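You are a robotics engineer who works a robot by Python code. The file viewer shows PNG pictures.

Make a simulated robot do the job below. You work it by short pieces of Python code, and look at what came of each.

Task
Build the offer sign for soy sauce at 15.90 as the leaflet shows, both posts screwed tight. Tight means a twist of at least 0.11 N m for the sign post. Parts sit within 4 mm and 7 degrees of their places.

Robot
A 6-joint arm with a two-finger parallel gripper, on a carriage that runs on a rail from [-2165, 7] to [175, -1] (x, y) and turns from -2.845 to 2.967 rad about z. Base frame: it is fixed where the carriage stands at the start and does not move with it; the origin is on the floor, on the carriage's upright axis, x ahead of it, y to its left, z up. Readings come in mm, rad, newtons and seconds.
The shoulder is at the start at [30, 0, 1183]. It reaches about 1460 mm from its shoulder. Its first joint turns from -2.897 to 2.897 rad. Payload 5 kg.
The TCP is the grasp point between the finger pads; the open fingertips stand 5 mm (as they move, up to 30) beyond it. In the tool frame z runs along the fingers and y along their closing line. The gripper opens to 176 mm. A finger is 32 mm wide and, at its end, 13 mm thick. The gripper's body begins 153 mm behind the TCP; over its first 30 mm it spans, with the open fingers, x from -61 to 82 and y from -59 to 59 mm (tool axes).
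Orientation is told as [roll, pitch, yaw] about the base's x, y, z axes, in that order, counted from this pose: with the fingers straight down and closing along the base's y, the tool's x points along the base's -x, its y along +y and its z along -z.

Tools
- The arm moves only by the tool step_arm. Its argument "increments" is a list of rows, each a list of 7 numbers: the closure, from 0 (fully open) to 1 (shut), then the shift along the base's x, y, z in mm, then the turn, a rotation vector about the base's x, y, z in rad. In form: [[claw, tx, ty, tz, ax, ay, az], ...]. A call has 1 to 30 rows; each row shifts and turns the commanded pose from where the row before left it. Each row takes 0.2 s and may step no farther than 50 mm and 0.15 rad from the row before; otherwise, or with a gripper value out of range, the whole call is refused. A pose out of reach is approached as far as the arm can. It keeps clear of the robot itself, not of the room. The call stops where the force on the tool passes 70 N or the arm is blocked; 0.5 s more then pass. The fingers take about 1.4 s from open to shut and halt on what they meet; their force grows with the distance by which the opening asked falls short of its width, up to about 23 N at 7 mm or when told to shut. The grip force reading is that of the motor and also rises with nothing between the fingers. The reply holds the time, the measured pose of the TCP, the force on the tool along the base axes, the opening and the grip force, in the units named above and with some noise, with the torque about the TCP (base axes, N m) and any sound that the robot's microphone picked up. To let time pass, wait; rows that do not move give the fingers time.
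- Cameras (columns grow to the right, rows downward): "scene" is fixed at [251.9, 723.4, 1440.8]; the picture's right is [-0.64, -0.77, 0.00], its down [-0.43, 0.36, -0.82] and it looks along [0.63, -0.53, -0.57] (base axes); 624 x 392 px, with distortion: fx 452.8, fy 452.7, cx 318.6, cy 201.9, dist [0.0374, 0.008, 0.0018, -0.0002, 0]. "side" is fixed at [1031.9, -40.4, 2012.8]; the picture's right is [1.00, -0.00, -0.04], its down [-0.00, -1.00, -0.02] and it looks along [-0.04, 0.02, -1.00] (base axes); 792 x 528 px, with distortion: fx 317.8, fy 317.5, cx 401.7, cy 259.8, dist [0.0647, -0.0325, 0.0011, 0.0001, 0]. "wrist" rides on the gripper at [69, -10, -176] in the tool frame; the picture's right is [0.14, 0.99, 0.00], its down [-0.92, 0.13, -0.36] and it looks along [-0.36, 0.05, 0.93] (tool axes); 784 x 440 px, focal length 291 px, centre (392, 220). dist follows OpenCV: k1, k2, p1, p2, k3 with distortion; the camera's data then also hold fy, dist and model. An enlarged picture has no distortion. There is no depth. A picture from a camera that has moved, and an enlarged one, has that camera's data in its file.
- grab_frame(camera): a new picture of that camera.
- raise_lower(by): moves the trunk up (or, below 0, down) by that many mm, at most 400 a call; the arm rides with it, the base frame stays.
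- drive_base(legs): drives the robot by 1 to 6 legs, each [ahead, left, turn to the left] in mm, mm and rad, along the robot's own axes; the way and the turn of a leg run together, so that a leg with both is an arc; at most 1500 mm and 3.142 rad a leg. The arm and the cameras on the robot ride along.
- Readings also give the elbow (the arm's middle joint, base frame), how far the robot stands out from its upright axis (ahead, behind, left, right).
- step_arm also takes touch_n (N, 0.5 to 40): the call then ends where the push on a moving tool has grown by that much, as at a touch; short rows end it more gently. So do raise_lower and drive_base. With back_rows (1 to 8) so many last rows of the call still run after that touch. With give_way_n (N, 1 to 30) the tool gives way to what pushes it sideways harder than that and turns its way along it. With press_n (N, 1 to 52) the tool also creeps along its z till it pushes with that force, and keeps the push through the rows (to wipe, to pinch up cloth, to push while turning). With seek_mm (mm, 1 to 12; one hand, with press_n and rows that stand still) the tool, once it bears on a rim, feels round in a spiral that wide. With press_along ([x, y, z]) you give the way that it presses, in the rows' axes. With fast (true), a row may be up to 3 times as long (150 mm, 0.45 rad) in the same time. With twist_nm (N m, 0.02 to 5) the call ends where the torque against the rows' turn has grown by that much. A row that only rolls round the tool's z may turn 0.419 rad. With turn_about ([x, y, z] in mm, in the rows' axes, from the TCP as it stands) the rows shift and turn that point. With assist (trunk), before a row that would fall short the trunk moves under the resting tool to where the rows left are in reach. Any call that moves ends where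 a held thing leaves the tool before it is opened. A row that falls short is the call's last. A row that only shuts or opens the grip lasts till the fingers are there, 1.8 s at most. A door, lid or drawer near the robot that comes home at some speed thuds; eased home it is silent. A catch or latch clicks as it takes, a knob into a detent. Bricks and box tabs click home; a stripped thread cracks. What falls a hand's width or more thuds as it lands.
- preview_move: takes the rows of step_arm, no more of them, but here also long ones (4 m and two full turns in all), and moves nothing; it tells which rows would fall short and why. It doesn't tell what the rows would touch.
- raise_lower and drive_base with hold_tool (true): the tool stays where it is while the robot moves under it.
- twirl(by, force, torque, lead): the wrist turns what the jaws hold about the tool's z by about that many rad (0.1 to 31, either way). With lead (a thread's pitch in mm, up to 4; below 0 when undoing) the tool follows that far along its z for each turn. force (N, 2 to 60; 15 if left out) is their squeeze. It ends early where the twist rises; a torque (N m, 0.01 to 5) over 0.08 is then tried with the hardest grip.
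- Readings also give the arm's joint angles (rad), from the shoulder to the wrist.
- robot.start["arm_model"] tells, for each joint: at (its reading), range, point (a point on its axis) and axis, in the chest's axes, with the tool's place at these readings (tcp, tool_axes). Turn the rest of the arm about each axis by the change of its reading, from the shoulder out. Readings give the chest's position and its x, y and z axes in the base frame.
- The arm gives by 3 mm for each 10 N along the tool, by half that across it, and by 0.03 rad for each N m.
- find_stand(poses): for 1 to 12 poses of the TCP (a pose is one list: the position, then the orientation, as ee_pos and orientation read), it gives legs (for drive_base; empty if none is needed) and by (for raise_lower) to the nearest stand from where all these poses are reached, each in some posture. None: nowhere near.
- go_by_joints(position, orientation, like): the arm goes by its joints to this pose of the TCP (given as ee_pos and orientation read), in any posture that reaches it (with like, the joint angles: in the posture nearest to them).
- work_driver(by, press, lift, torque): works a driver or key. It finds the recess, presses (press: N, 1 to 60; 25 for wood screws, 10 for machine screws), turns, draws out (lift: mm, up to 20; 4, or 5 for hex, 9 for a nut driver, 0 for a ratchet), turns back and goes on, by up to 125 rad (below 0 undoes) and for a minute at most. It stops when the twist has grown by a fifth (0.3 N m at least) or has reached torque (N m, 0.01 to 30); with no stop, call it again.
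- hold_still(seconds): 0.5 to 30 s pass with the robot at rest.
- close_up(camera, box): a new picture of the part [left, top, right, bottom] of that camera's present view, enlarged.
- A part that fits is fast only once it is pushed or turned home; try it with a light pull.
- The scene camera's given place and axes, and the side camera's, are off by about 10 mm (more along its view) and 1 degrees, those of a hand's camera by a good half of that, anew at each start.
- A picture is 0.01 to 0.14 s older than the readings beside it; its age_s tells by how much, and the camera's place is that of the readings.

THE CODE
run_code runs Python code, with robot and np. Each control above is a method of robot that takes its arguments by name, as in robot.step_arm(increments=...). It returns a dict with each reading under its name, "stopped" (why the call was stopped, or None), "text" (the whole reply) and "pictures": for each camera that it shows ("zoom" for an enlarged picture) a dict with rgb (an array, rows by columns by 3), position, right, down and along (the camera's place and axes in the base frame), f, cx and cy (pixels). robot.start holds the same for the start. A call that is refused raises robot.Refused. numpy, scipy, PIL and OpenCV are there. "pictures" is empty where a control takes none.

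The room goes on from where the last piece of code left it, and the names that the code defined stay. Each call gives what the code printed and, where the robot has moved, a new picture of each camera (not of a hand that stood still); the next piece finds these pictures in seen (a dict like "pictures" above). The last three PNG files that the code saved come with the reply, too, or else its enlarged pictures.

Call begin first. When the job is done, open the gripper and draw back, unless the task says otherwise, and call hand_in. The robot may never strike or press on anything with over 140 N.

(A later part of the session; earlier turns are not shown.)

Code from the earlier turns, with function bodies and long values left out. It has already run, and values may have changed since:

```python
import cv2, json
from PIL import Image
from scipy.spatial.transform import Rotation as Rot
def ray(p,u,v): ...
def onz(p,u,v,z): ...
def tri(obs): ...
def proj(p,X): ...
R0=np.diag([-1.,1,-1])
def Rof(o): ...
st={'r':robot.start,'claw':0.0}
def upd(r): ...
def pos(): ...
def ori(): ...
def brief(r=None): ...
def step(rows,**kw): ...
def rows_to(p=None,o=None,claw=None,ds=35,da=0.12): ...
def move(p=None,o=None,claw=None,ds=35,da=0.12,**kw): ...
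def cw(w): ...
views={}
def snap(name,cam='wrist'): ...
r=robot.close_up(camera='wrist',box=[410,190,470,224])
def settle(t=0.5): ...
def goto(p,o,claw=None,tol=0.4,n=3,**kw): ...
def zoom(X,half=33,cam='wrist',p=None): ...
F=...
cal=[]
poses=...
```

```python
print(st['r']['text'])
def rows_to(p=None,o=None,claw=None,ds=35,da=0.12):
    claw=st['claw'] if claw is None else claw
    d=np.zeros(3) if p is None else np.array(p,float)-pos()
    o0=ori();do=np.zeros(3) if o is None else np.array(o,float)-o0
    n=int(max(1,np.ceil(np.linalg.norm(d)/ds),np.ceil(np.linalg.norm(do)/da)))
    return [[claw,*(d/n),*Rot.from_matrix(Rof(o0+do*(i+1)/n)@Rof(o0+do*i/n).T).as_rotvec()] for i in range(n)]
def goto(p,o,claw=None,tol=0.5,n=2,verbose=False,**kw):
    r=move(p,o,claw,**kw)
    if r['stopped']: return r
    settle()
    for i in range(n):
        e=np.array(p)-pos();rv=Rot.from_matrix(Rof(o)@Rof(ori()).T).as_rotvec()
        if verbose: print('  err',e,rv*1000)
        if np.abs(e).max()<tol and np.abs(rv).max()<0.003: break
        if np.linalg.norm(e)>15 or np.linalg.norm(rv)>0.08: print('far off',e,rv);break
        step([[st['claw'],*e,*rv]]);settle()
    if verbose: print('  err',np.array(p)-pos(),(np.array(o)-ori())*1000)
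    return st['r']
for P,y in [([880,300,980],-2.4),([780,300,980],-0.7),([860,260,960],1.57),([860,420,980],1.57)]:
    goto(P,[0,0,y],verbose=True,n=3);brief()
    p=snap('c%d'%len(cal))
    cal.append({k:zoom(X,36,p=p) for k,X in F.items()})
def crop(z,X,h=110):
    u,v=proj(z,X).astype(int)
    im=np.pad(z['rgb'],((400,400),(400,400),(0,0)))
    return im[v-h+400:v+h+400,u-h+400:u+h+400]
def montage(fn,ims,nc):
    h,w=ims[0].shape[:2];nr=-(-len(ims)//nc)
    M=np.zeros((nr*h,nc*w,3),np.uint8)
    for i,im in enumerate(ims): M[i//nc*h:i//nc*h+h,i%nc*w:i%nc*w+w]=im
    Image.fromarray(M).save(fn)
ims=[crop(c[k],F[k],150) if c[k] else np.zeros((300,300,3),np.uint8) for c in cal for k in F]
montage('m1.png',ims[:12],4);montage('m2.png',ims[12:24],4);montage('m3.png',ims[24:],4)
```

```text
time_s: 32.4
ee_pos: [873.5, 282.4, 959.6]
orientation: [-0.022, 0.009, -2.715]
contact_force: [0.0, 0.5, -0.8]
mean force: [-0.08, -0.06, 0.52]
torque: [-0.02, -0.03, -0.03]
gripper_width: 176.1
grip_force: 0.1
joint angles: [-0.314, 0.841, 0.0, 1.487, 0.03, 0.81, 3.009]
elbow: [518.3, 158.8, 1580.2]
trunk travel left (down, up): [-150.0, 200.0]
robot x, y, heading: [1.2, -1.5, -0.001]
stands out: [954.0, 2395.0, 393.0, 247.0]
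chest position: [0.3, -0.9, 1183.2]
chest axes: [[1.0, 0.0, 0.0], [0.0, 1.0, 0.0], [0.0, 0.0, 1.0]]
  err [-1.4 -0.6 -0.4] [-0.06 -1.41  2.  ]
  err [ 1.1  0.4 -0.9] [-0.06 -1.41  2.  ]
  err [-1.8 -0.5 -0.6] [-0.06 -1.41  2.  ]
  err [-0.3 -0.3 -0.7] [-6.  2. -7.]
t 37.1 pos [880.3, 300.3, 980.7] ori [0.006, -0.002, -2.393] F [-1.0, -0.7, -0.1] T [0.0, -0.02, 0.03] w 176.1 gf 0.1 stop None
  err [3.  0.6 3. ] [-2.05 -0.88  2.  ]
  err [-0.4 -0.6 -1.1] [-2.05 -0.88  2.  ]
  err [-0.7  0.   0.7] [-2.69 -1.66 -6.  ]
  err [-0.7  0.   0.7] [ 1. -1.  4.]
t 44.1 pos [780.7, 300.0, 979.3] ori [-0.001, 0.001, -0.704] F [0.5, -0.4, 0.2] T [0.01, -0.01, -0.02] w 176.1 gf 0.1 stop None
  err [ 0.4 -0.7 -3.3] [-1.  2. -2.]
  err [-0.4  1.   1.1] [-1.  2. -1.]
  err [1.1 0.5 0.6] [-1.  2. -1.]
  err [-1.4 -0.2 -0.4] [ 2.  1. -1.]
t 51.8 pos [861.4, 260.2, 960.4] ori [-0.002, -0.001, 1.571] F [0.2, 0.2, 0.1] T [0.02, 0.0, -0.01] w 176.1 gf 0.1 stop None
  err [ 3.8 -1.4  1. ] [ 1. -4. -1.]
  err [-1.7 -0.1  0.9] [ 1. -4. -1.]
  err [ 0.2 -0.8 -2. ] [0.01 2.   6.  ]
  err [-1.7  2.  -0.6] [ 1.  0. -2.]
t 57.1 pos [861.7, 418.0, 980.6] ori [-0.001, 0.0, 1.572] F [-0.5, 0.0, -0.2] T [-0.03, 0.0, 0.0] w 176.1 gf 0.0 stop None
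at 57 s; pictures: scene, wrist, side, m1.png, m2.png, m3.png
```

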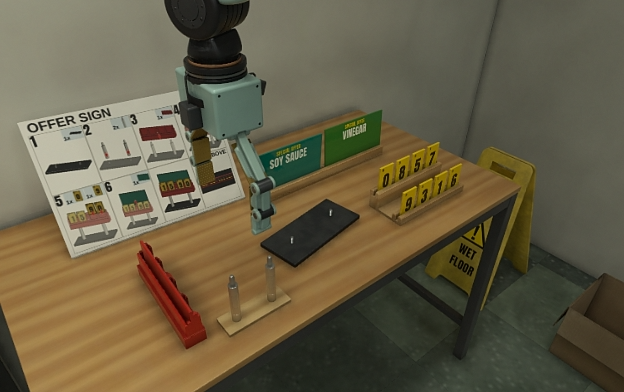

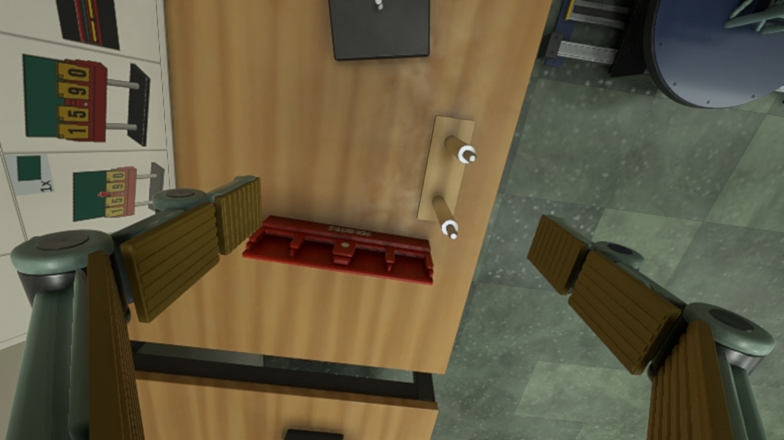

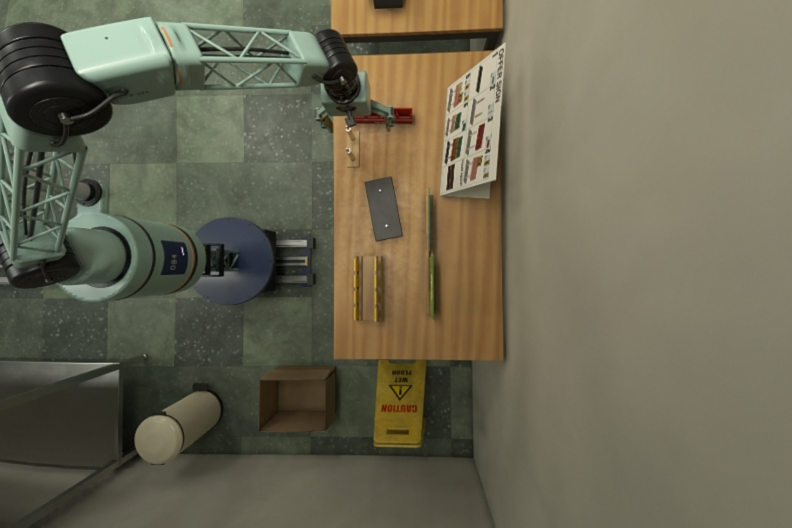

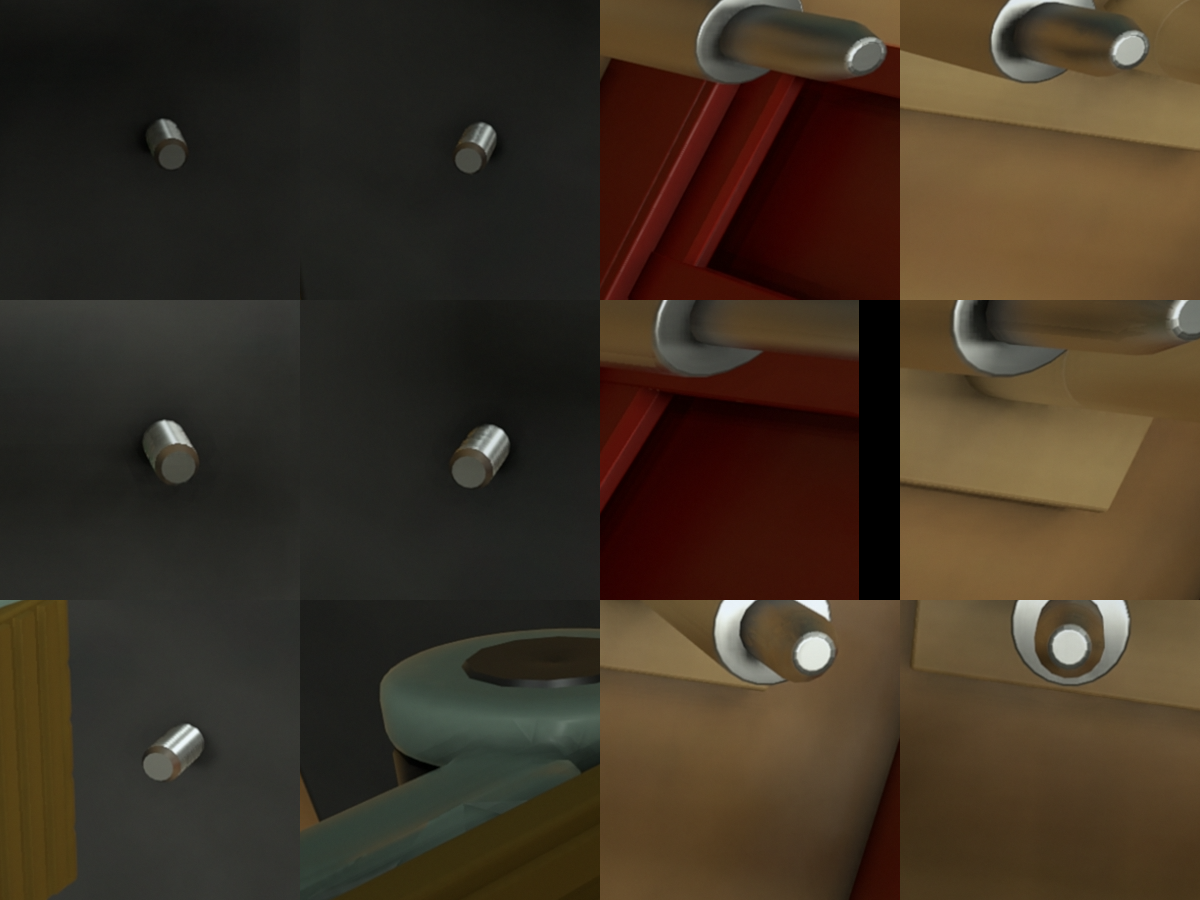

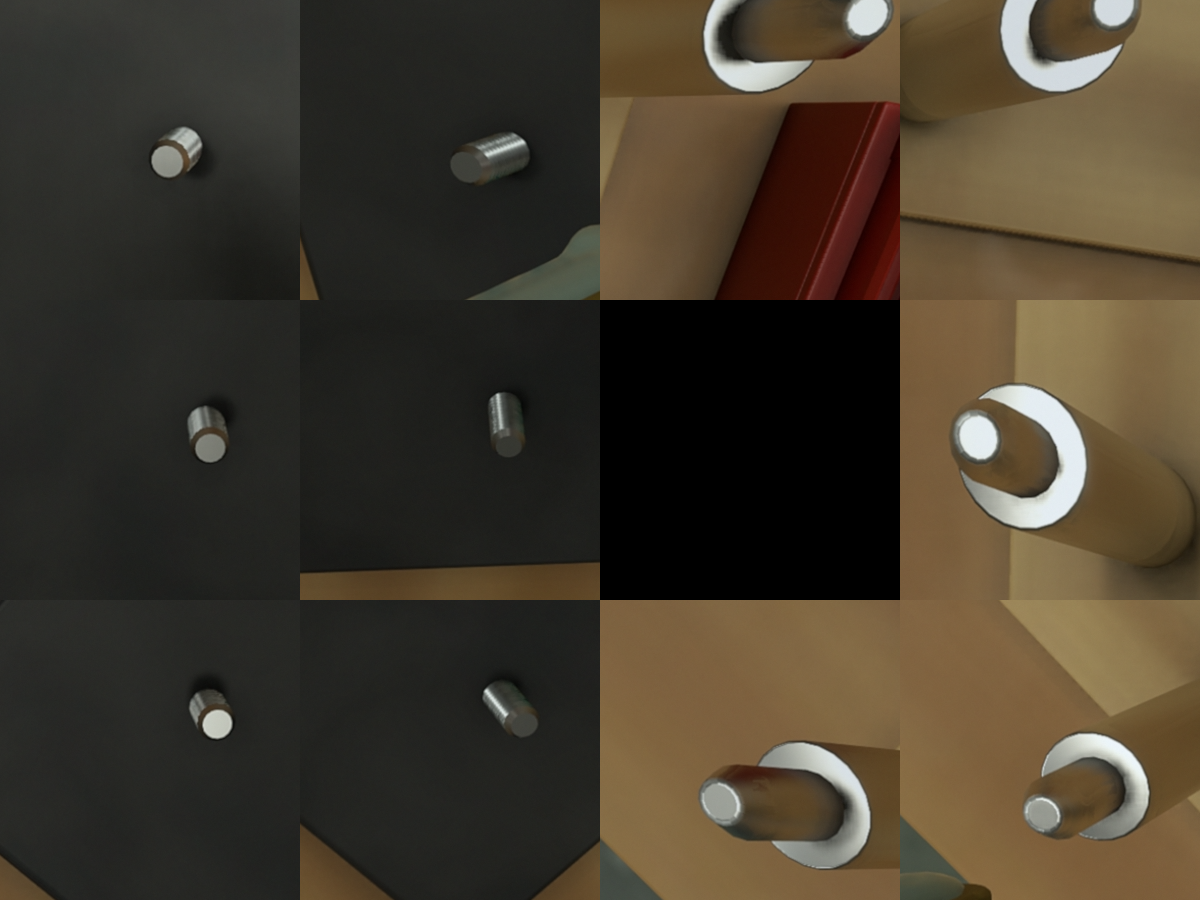

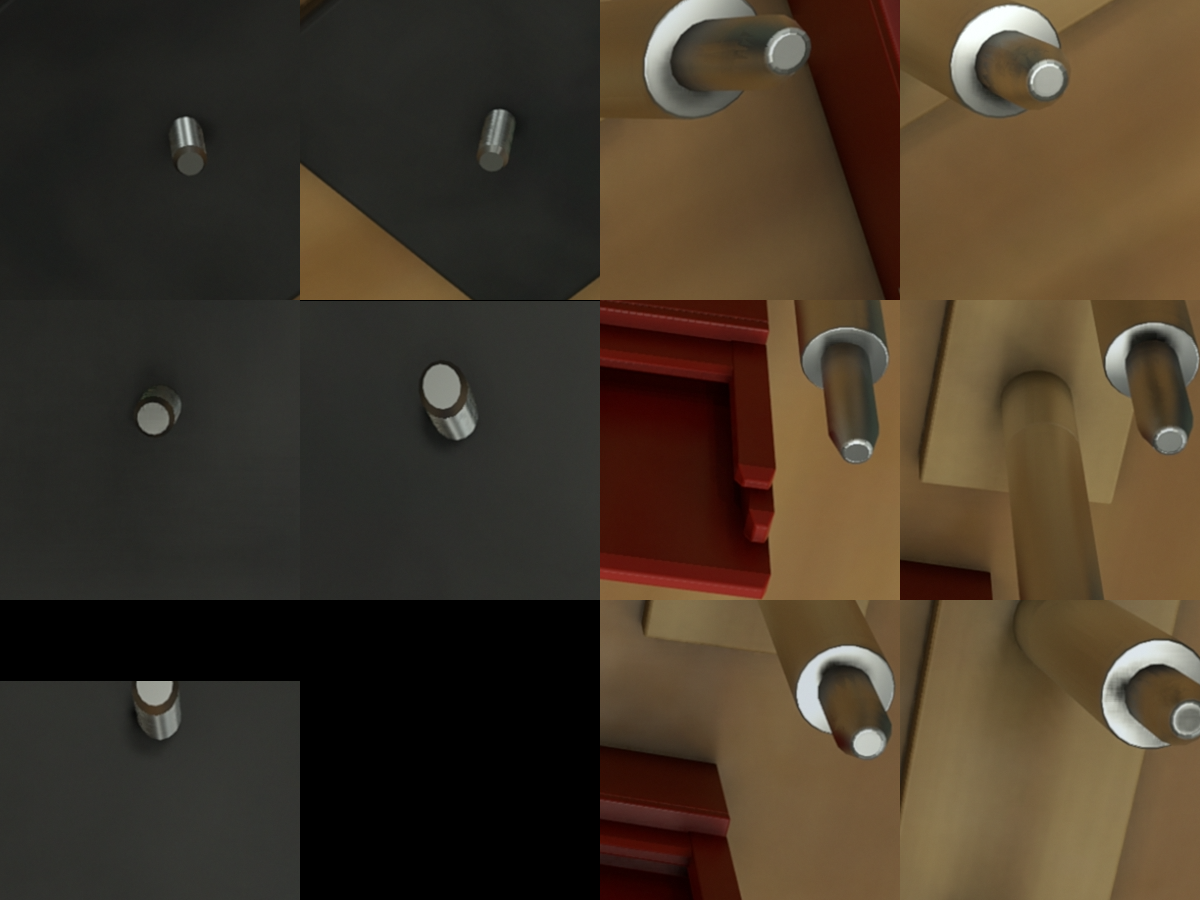

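```python
from scipy.optimize import least_squares
clk={0:{'sL':(172,156),'sR':(468,160),'pA':(866,54),'pB':(1129,48)},
1:{'sL':(178,467),'sR':(468,471)},
2:{'sL':(158,766),'pA':(814,653),'pB':(1070,647)},
3:{'sL':(167,161),'sR':(466,167),'pA':(868,15),'pB':(1113,7)},
4:{'sL':(210,447),'sR':(508,443),'pB':(978,436)},
5:{'sL':(217,723),'sR':(523,724),'pA':(720,802),'pB':(1042,814)},
6:{'sL':(190,162),'sR':(490,158),'pA':(787,50),'pB':(1046,79)},
7:{'sL':(152,418),'sR':(441,386),'pA':(857,451),'pB':(1170,440)},
8:{'pA':(869,743),'pB':(1187,719)}}
F0={k:v.copy() for k,v in F.items()}
obs=[]
for i,d in clk.items():
    for k,(u,v) in d.items():
        z=cal[i][k];c=proj(z,F0[k]).astype(int)
        obs.append((z,k,c[0]-150+u%300,c[1]-150+v%300,i))
def corr(p,m):
    q=dict(p);A=np.array([p['right'],p['down'],p['along']]).T
    q['position']=np.array(p['position'])+A@m[:3]
    A2=A@Rot.from_rotvec(m[3:6]).as_matrix()
    q['right'],q['down'],q['along']=A2.T
    if len(m)>6: q['f']=p['f']*(1+m[6])
    return q
keys=list(F0)
def res(x,nm):
    m=x[:nm];P=x[nm:].reshape(-1,3);out=[]
    for z,k,u,v,i in obs:
        out+=list(proj(corr(z,m),P[keys.index(k)])-[u,v])
    return np.array(out)
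for nm in (6,7):
    s=least_squares(res,np.r_[np.zeros(nm),np.array([F0[k] for k in keys]).ravel()],args=(nm,),x_scale='jac')
    print(nm,s.x[:3],s.x[3:nm]*1000,'rms',np.sqrt(np.mean(s.fun**2)));print(s.x[nm:].reshape(-1,3))
    cov=np.linalg.inv(s.jac.T@s.jac)*np.mean(s.fun**2);print('sd',np.sqrt(np.diag(cov)))
    if nm==6: s6=s
for o,e in zip(obs,s6.fun.reshape(-1,2)): print(o[4],o[1],e)
```

```text
6 [-4.96 -2.36  2.65] [-17.1   -5.58   2.91] rms 2.1722565182773446
[[903.65 255.94 792.26]
 [928.79 116.87 790.6 ]
 [795.85 467.53 882.86]
 [795.65 387.61 882.24]]
sd [ 0.37  5.94 15.53  0.    0.    0.    0.2   0.18 16.69  0.29  0.36 16.74  0.25  0.26 16.63  0.19  0.16 16.63]
7 [-4.96 -1.79  1.8 ] [-17.03  -5.62   2.96  -1.97] rms 2.167576992251313
[[903.65 255.93 793.77]
 [928.77 116.83 792.15]
 [795.86 467.5  884.39]
 [795.66 387.6  883.75]]
sd [ 0.36  6.04 15.59  0.    0.    0.    0.    0.2   0.18 16.91  0.29  0.37 16.98  0.26  0.26 16.87  0.19  0.16 16.86]
0 sL [0.7  1.43]
0 sR [-0.56  0.08]
0 pA [1.42 1.41]
0 pB [2.26 1.76]
1 sL [-0.3  -0.01]
1 sR [ 0.1 -0.3]
2 sL [ 4.78 -2.06]
2 pA [ 0.92 -1.83]
2 pB [ 4.98 -2.16]
3 sL [-2.96  0.69]
3 sR [-1.66 -0.01]
3 pA [-6.06 -0.52]
3 pB [-2.55 -1.27]
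4 sL [1.69 3.5 ]
4 sR [2.51 2.41]
4 pB [1.39 5.93]
5 sL [-1.77  0.69]
5 sR [-2.5  -1.49]
5 pA [-3.93 -0.39]
5 pB [-2.43 -1.66]
6 sL [-0.26 -0.05]
6 sR [-0.01 -1.51]
6 pA [2.9  0.36]
6 pB [ 2.84 -0.97]
7 sL [0.25 0.74]
7 sR [-0.12  0.63]
7 pA [-1.75 -1.54]
7 pB [-3.14 -0.7 ]
8 pA [ 1.49 -1.17]
8 pB [ 2.39 -1.83]
at 57 s; pictures: none, as the robot has not moved
```

```python
M=s6.x[:6].copy()
F={k:s6.x[6:].reshape(-1,3)[i] for i,k in enumerate(keys)}
def zoomc(X,half=36,p=None):
    p=p or robot.grab_frame(camera='wrist')['pictures']['wrist']
    u,v=proj(corr(p,M),X);H,W=p['rgb'].shape[:2]
    hw=half*W/H
    if not(0<u<W and 0<v<H): return None
    u=min(max(u,hw),W-hw);v=min(max(v,half),H-half)
    z=dict(robot.close_up(camera='wrist',box=[float(u-hw),float(v-half),float(u+hw),float(v+half)])['pictures']['zoom'])
    z['ee']=pos();z['o']=ori()
    return z
n0=len(cal)
for P,o in [([850,400,990],[-0.5,0,0]),([850,230,975],[0.5,0,0]),([940,290,960],[0,0.55,0]),([790,270,960],[0,-0.4,0])]:
    goto(P,o,n=0);brief()
    p=snap('c%d'%len(cal))
    cal.append({k:zoomc(X,36,p=p) for k,X in F.items()})
F1={k:v.copy() for k,v in F.items()};M1=M.copy()
ims=[crop(corr(c[k],M1),F1[k],125) if c[k] else np.zeros((250,250,3),np.uint8) for c in cal[n0:] for k in F]
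montage('m1.png',ims,4)
montage('m2.png',[views['c%d'%i]['rgb'] for i in range(n0,n0+4)],2)
```

```text
t 60.8 pos [850.1, 400.5, 989.6] ori [-0.5, -0.003, 0.004] F [-1.2, 0.0, -0.3] T [-0.01, 0.0, 0.01] w 176.1 gf 0.0 stop None
t 63.5 pos [850.5, 229.7, 975.6] ori [0.501, 0.005, 0.0] F [1.2, -0.5, 0.0] T [-0.01, 0.01, 0.0] w 176.1 gf 0.2 stop None
t 66.4 pos [940.3, 291.8, 957.8] ori [-0.001, 0.549, -0.001] F [-0.2, 0.9, 0.7] T [0.02, -0.01, -0.02] w 176.1 gf 0.0 stop None
t 70.1 pos [789.3, 270.6, 962.8] ori [-0.008, -0.399, -0.001] F [-0.2, 0.5, 0.5] T [-0.02, 0.04, 0.02] w 176.1 gf 0.1 stop None
at 70 s; pictures: scene, wrist, side, m1.png, m2.png
```

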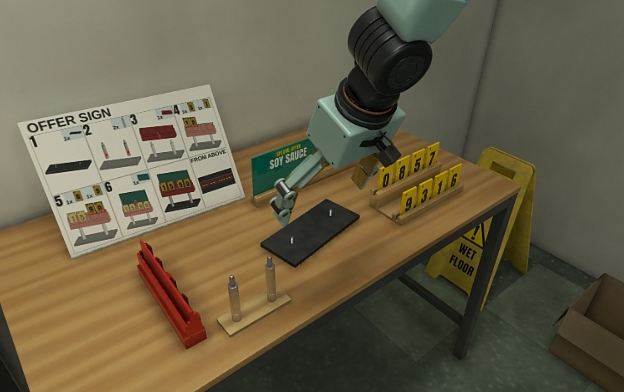

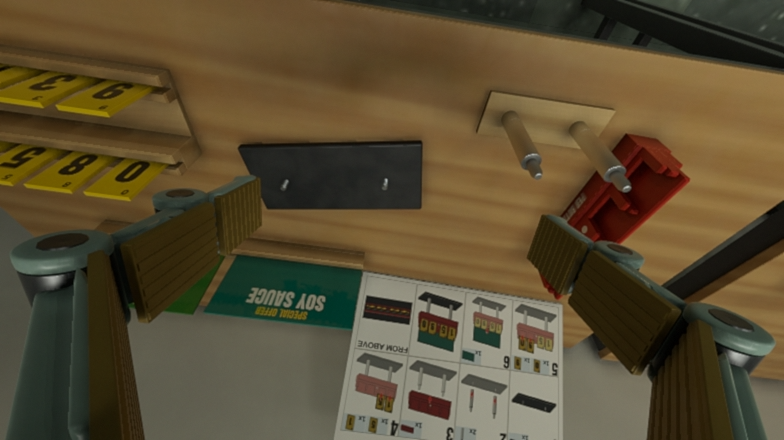

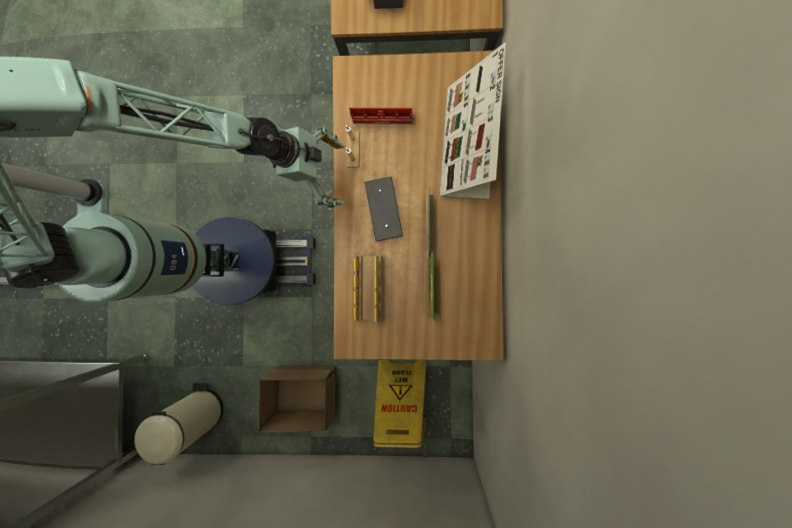

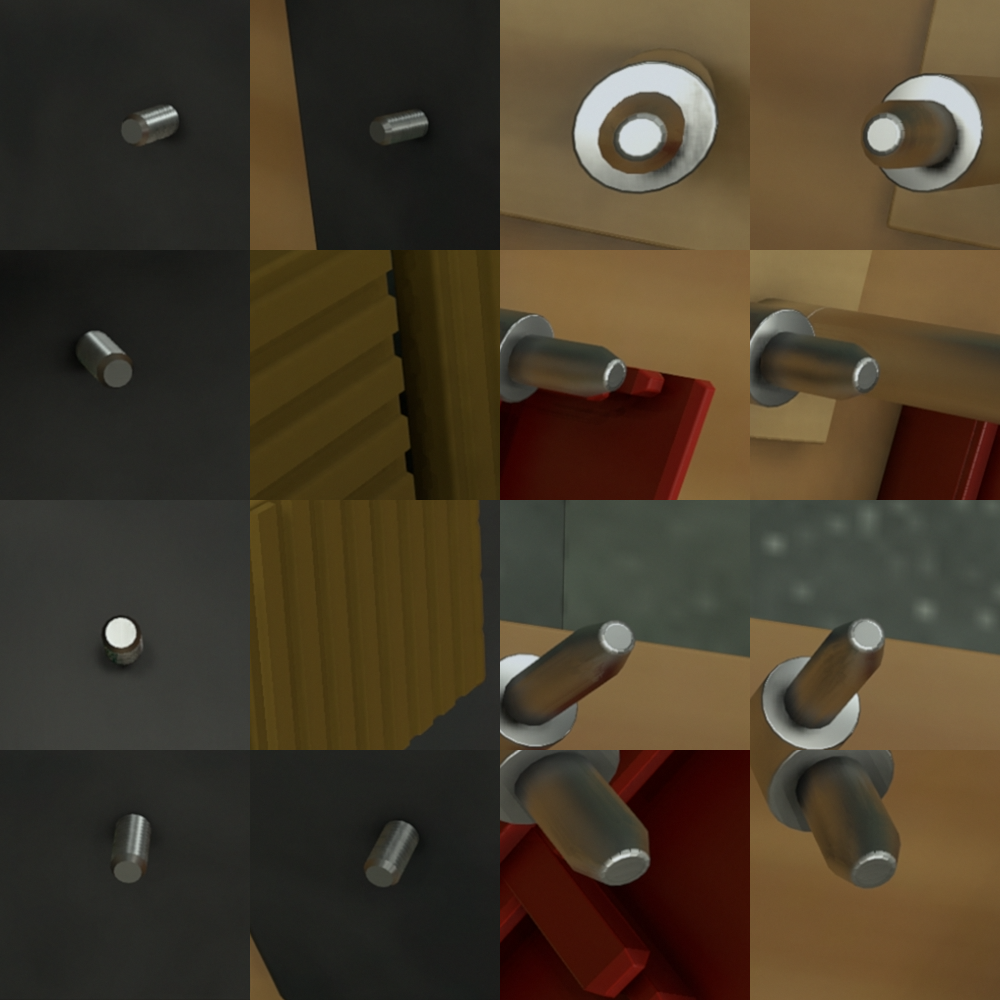

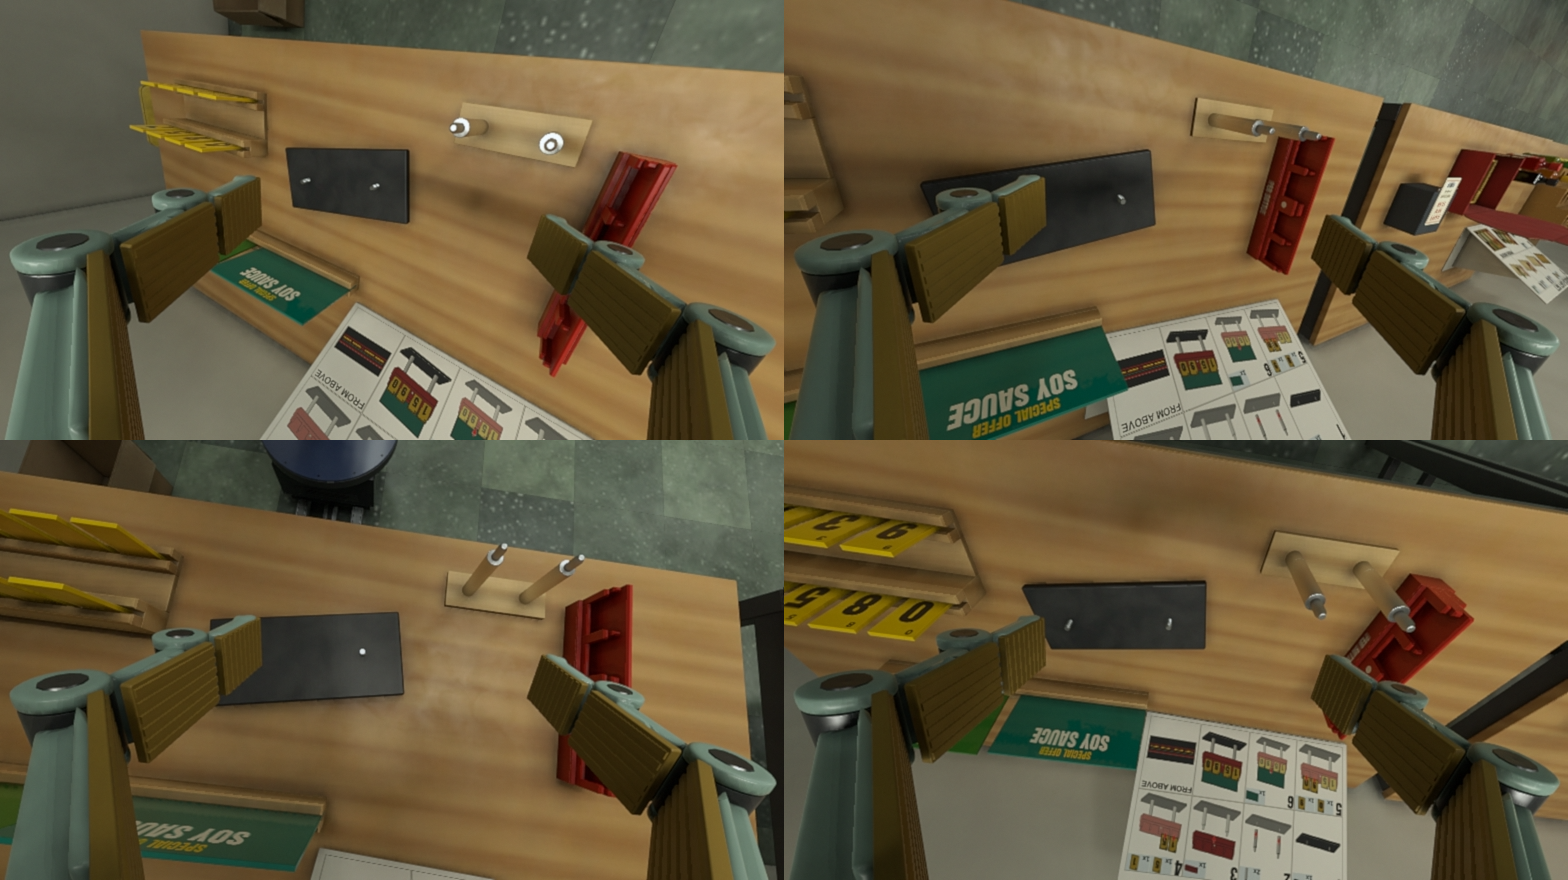

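```python
clk2={9:{'sL':(133,131),'sR':(381,131),'pA':(641,135),'pB':(883,133)},
10:{'sL':(118,373),'pA':(615,374),'pB':(866,374)},
11:{'sL':(121,632),'pA':(617,636),'pB':(867,635)},
12:{'sL':(127,872),'sR':(379,875),'pA':(625,867),'pB':(874,869)}}
for i,d in clk2.items():
    for k,(u,v) in d.items():
        z=cal[i][k];c=proj(corr(z,M1),F1[k]).astype(int)
        obs.append((z,k,c[0]-125+u%250,c[1]-125+v%250,i))
for nm in (6,7):
    s=least_squares(res,np.r_[np.zeros(nm),np.array([F0[k] for k in keys]).ravel()],args=(nm,),x_scale='jac')
    print(nm,s.x[:3],s.x[3:nm]*1000,'rms',np.sqrt(np.mean(s.fun**2)));print(s.x[nm:].reshape(-1,3))
    cov=np.linalg.inv(s.jac.T@s.jac)*np.mean(s.fun**2);print('sd',np.sqrt(np.diag(cov)))
    if nm==6: s6=s
for o,e in list(zip(obs,s6.fun.reshape(-1,2)))[-14:]: print(o[4],o[1],e)
M=s6.x[:6].copy()
F={k:s6.x[6:].reshape(-1,3)[i] for i,k in enumerate(keys)}
z=robot.close_up(camera='wrist',box=[300,265,600,440])['pictures']['zoom']
Image.fromarray(z['rgb'][::-1,::-1]).save('m1.png')
z=robot.close_up(camera='wrist',box=[460,85,700,220])['pictures']['zoom']
Image.fromarray(z['rgb']).save('m2.png');zp=corr(z,M)
```

```text
6 [-4.96 -3.43  5.39] [-16.86  -5.44   3.38] rms 2.566590633084786
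[[903.62 255.96 789.25]
 [928.8  117.03 787.77]
 [795.97 467.76 879.42]
 [795.73 387.53 879.2 ]]
sd [0.39 0.44 0.45 0.   0.   0.   0.2  0.18 0.49 0.3  0.36 0.72 0.22 0.25 0.35 0.17 0.17 0.35]
7 [-4.93 -3.44  6.96] [-17.01  -5.66   3.67  -5.85] rms 2.5281915092834675
[[903.6  255.89 789.29]
 [928.71 116.91 788.04]
 [796.05 467.66 879.55]
 [795.78 387.52 879.25]]
sd [0.39 0.43 1.05 0.   0.   0.   0.   0.2  0.18 0.49 0.3  0.36 0.73 0.22 0.25 0.36 0.17 0.16 0.35]
9 sL [-1.51 -4.49]
9 sR [-1.39 -3.2 ]
9 pA [-2.89 -6.16]
9 pB [ 1.23 -5.02]
10 sL [-0.38  2.89]
10 pA [1.72 0.98]
10 pB [1.43 1.76]
11 sL [3.17 2.25]
11 pA [5.28 1.64]
11 pB [4.98 1.21]
12 sL [-0.76 -1.35]
12 sR [-3.17 -3.1 ]
12 pA [ 4.37 -0.41]
12 pB [ 3.25 -0.64]
at 70 s; pictures: m1.png, m2.png
```

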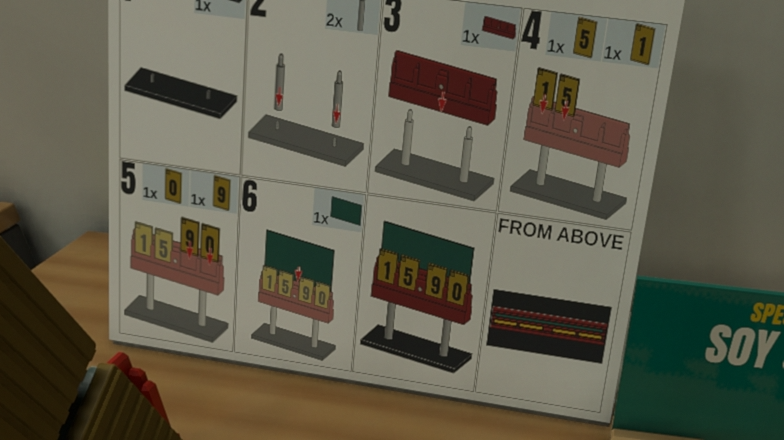

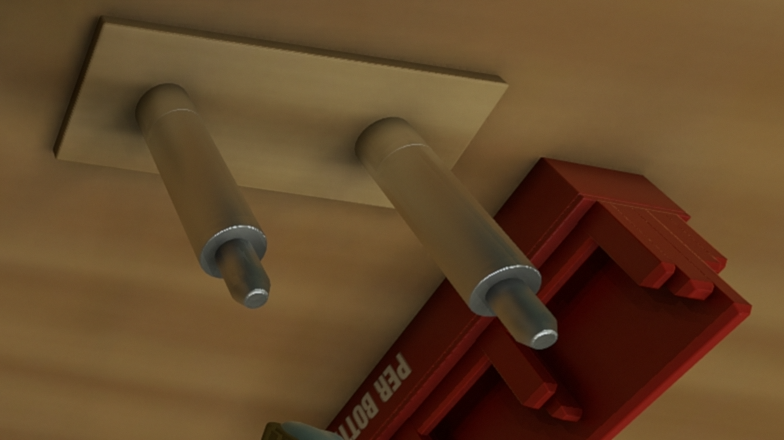

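```python
def C(p): return corr(p,M)
def onaxis(p,u,v,xy):
    o,d=ray(p,u,v);t=(np.array(xy[:2])-o[:2])@d[:2]/(d[:2]@d[:2]);X=o+t*d
    return X,t
zp=C(z)
for nm,k,uv in [('tip','pB',(256,299)),('shoulder','pB',(234,251)),('bottom','pB',(164,109)),('tip','pA',(544,339)),('shoulder','pA',(506,291)),('bottom','pA',(389,145))]:
    X,t=onaxis(zp,*uv,F[k]);print(nm,k,X,t)
def circ(c,r,n=48): a=np.linspace(0,2*np.pi,n);return np.c_[c[0]+r*np.cos(a),c[1]+r*np.sin(a),np.full(n,c[2])]
def overlay(p,polys,fn,sc=1):
    im=np.ascontiguousarray(p['rgb'].copy())
    if sc!=1: im=cv2.resize(im,None,fx=sc,fy=sc,interpolation=cv2.INTER_CUBIC)
    for P in polys:
        q=np.array([(proj(p,X)+0.5)*sc-0.5 for X in P])
        if len(q)==1: cv2.drawMarker(im,tuple(int(round(a)) for a in q[0]),(0,255,255),cv2.MARKER_CROSS,9,1)
        else: cv2.polylines(im,[(q*16).astype(np.int32)],False,(0,255,255),1,cv2.LINE_AA,4)
    if fn: Image.fromarray(im).save(fn)
    return im
pl=[]
for k in ('pA','pB'):
    x,y,_=F[k];pl+=[circ([x,y,855],10),circ([x,y,765],10),circ([x,y,879],3)]
overlay(zp,pl,'m1.png',2)
V={k:C(v) for k,v in views.items()}
print('base corner',tri([(V['c9'],409,149),(V['c10'],1151-784,150),(V['c11'],399,613-440),(V['c12'],1206-784,583-440)]))
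print('base corner',tri([(V['c9'],408,222),(V['c10'],1155-784,224),(V['c11'],403,694-440),(V['c12'],1205-784,649-440)]))
print('board corner',tri([(V['c9'],462,103),(V['c10'],1197-784,98),(V['c11'],447,571-440),(V['c12'],1275-784,532-440)]))
```

```text
tip pB [796.12 387.13 879.19] 285.1003226843965
shoulder pB [795.86 387.39 856.8 ] 302.173403270416
bottom pB [795.83 387.43 769.02] 374.5584668606544
tip pA [796.34 467.52 879.01] 330.203625076176
shoulder pA [796.2  467.61 857.31] 344.5958159992874
bottom pA [795.92 467.79 771.46] 407.92714728746614
base corner (array([841.34, 296.  , 768.2 ]), array([1.13, 0.75, 0.67, 1.16]))
base corner (array([947.49, 313.72, 770.06]), array([1.34, 0.69, 1.55, 1.72]))
board corner (array([771.71, 356.56, 765.6 ]), array([1.42, 0.5 , 1.53, 0.5 ]))
at 70 s; pictures: m1.png
```

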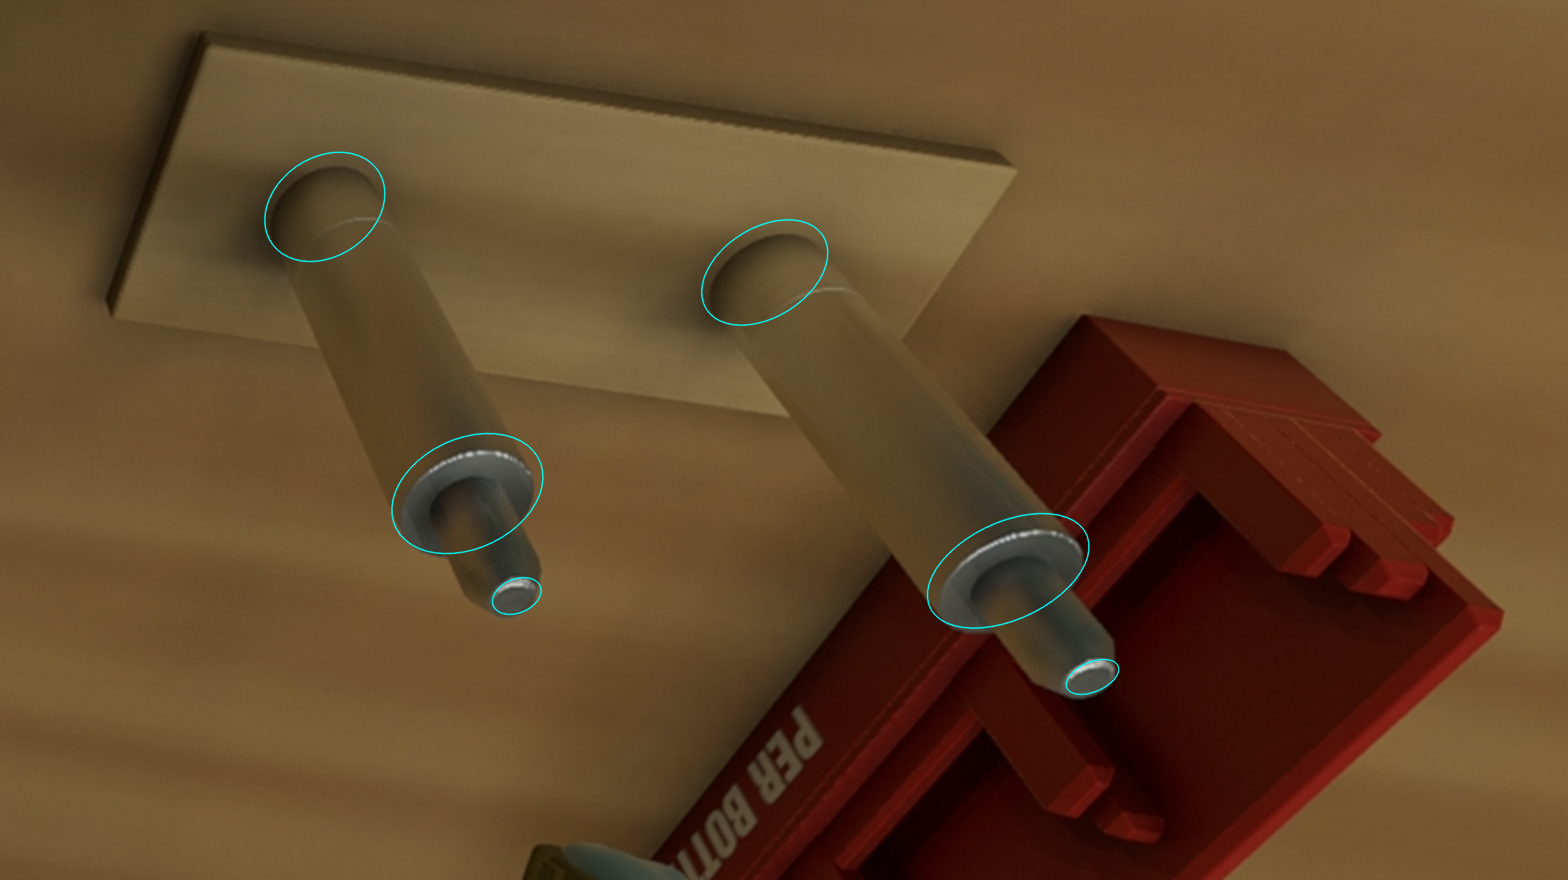

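```python
goto([F['pB'][0],F['pB'][1],960],[0,0,0],n=1)
step([[cw(18),0,0,0,0,0,0]]);settle();brief()
p=C(snap('g18'))
def toolpt(v,r=None): return pos()+Rof(ori())@np.array(v,float)
pl=[[toolpt([0,0,0])],[toolpt([0,0,30])]]
for s_ in (-1,1): pl.append([toolpt([a,s_*9,b]) for a,b in [(-16,-20),(-16,30),(16,30),(16,-20),(-16,-20)]])
z=C(robot.close_up(camera='wrist',box=[272,140,532,286])['pictures']['zoom'])
overlay(z,pl,'m1.png',1.5)
zs=robot.close_up(camera='scene',box=[180,130,340,290])['pictures']['zoom']
Image.fromarray(zs['rgb']).save('m2.png')
```

```text
t 75.5 pos [796.3, 386.5, 959.6] ori [0.001, 0.002, -0.004] F [0.2, -0.1, -0.3] T [-0.01, 0.07, 0.0] w 18.5 gf 0.1 stop None
at 76 s; pictures: scene, wrist, side, m1.png, m2.png
```

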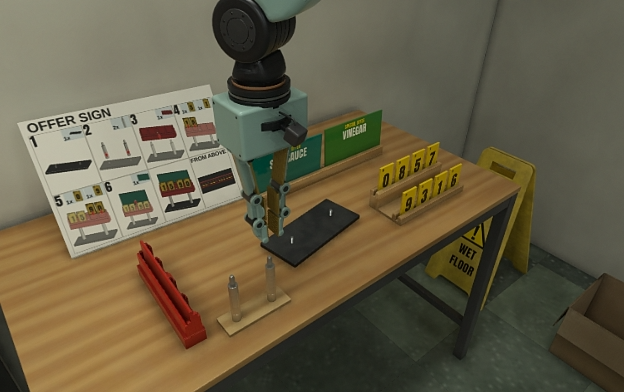

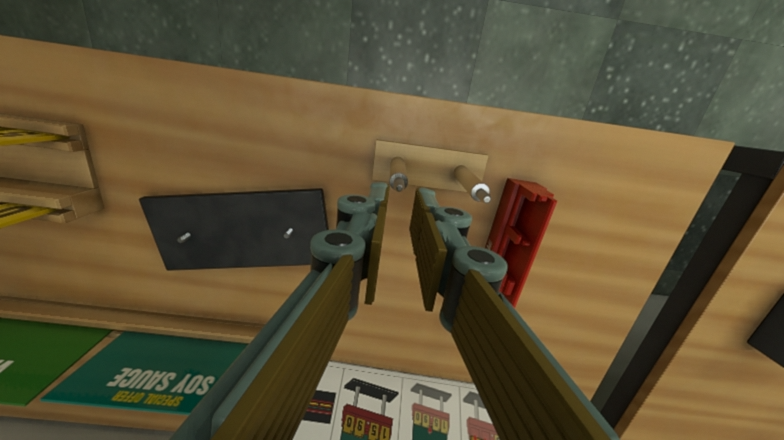

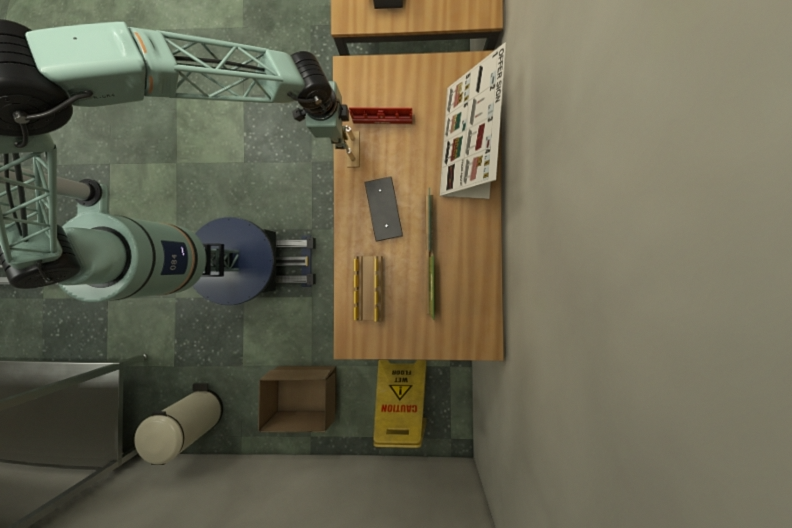

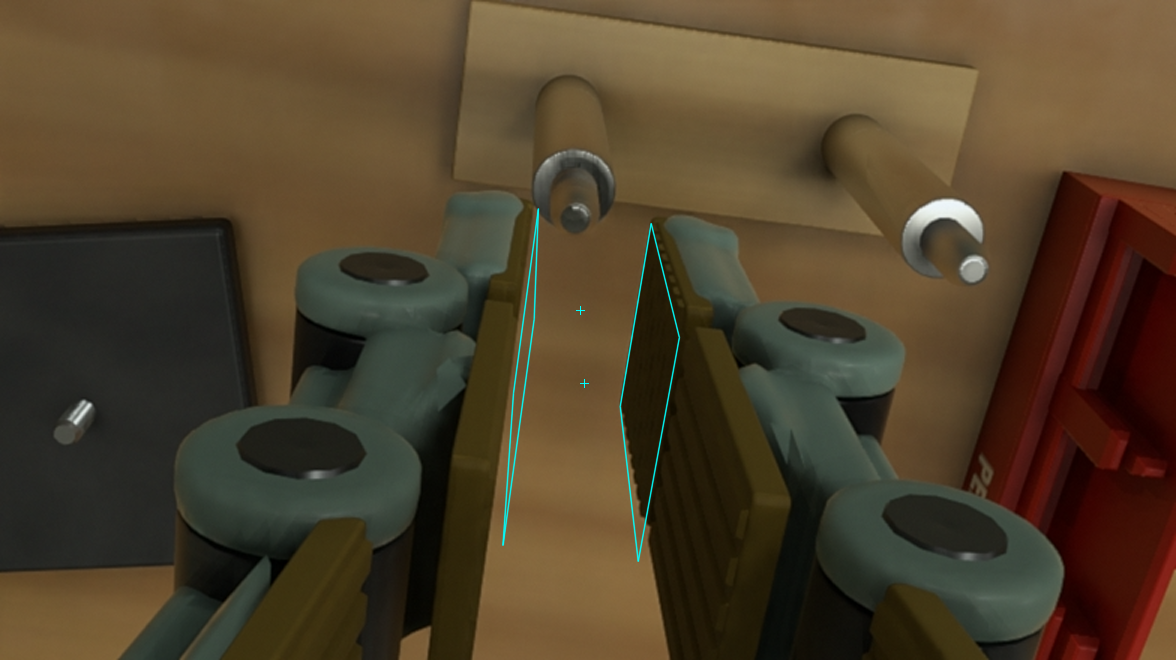

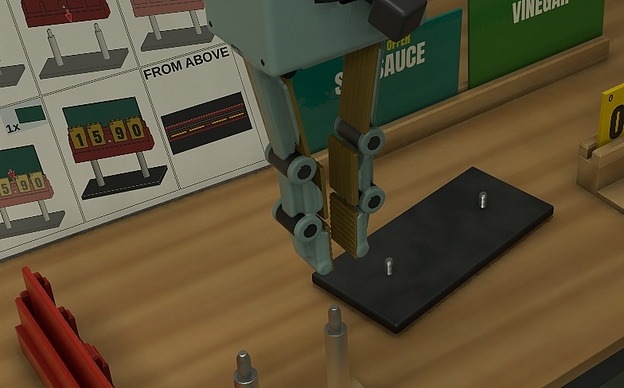

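```python
step([[cw(44),0,0,0,0,0,0]])
x,y=F['pB'][:2]
goto([x,y,915],[0,0,0],n=1)
r=move([x,y,848],[0,0,0],ds=10,touch_n=6);brief();settle();brief()
def tf(): return (Rof(ori()),pos())
z=C(robot.close_up(camera='wrist',box=[282,140,522,275])['pictures']['zoom'])
pl=[circ([x,y,857],9),circ([x,y,879.2],2.5),[toolpt([0,0,-31])]]
overlay(z,pl,'m1.png',1.5)
```

```text
t 81.7 pos [795.4, 385.9, 848.5] ori [0.006, -0.002, -0.003] F [-0.3, 0.5, -0.3] T [-0.04, -0.04, 0.01] w 44.5 gf 0.1 stop None
t 82.2 pos [795.3, 386.0, 848.3] ori [0.006, -0.004, -0.003] F [0.6, -0.2, 0.9] T [0.01, -0.04, 0.0] w 44.5 gf 0.1 stop None
at 82 s; pictures: scene, wrist, side, m1.png
```

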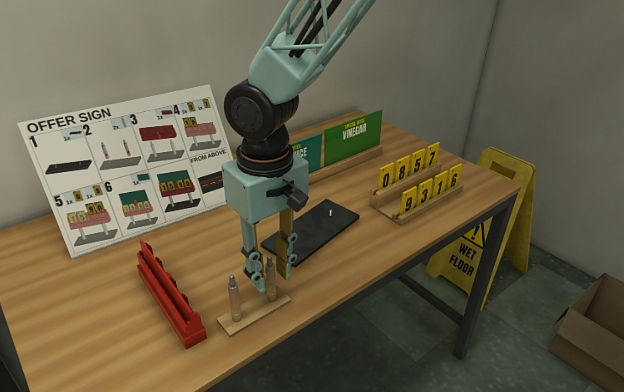

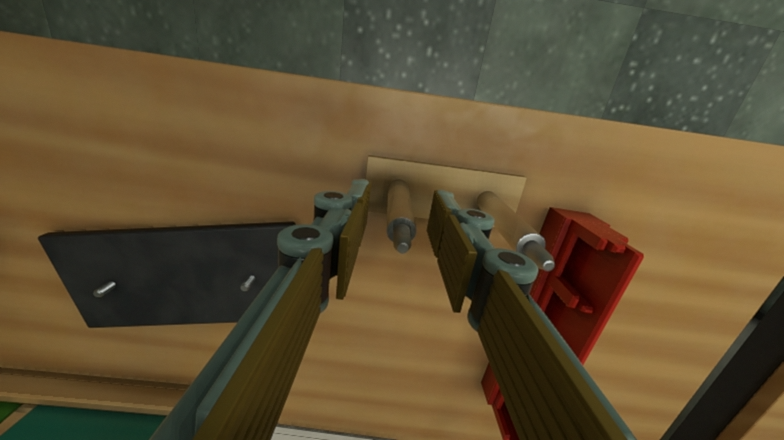

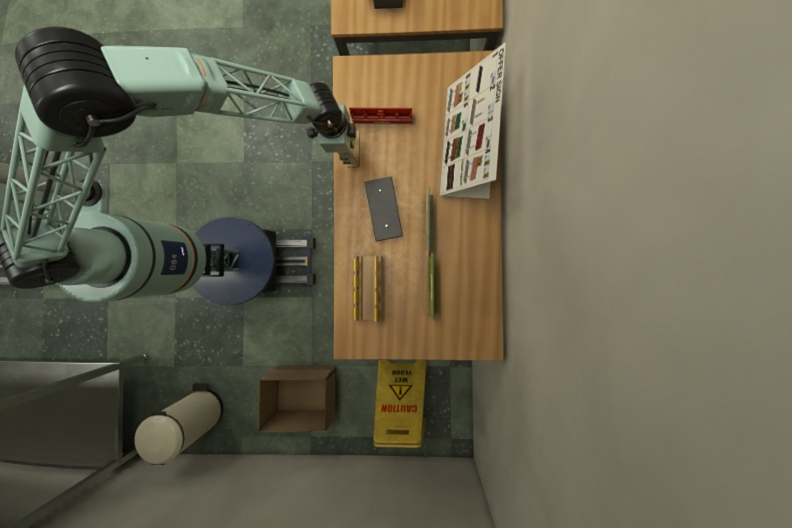

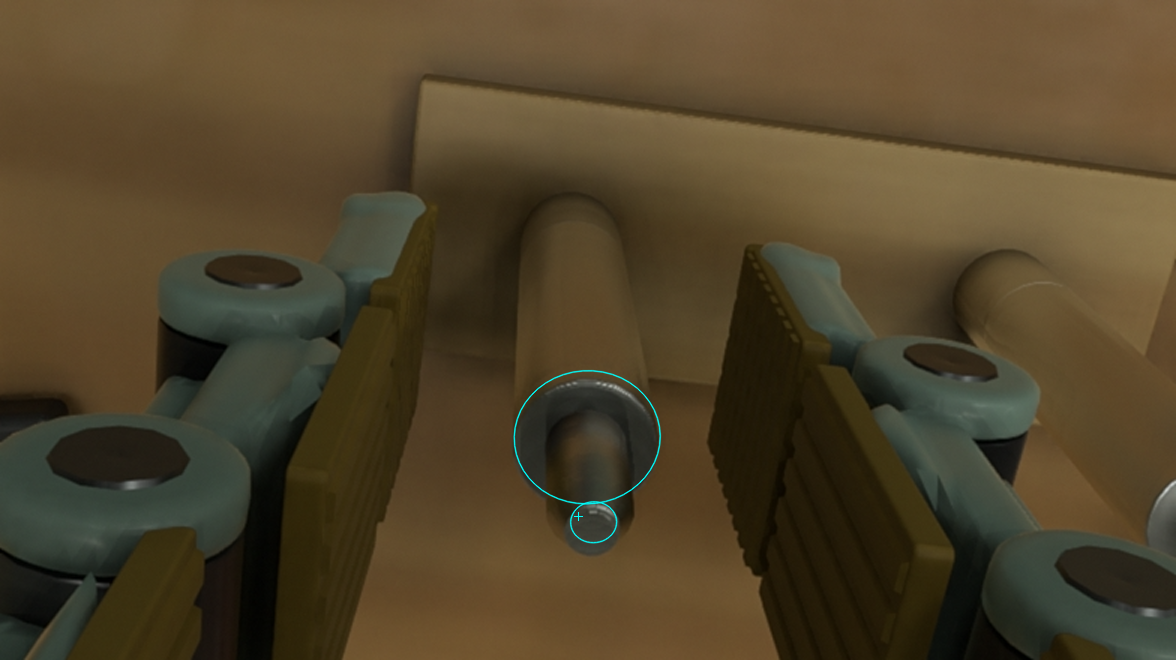

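```python
def trim(p,o,n=8,tol=0.45,atol=0.004,g=0.7,verbose=False):
    for i in range(n):
        e=np.array(p)-pos();rv=Rot.from_matrix(Rof(o)@Rof(ori()).T).as_rotvec()
        if verbose: print('  err',e,rv*1000,st['r']['joint angles'])
        if np.abs(e[:2]).max()<tol and abs(e[2])<2*tol and np.abs(rv).max()<atol: return True
        assert np.linalg.norm(e)<15 and np.linalg.norm(rv)<0.08,(e,rv)
        step([[st['claw'],*(g*e),*(g*rv)]]);settle()
    e=np.array(p)-pos();rv=Rot.from_matrix(Rof(o)@Rof(ori()).T).as_rotvec()
    print('  left',e,rv*1000);return False
trim([x+0.6,y,848],[0,0,0],verbose=True)
brief()
```

```text
err [ 1.03  1.53 -0.3 ] [-5.99  4.01  2.99] [-0.468, 0.927, 0.0, 1.597, 0.007, 0.613, 0.466]
  err [-0.87 -0.27  1.7 ] [ 1.99 -3.    4.  ] [-0.468, 0.932, 0.0, 1.583, 0.0, 0.628, 0.471]
  err [ 0.13 -0.37  0.8 ] [ 0. -2. -4.] [-0.468, 0.929, 0.0, 1.587, 0.0, 0.63, 0.463]
t 84.2 pos [796.2, 387.9, 847.2] ori [0.0, 0.002, 0.004] F [-0.6, 0.0, 0.5] T [0.04, -0.02, -0.04] w 44.5 gf 0.2 stop None
at 84 s; pictures: scene, wrist, side
```

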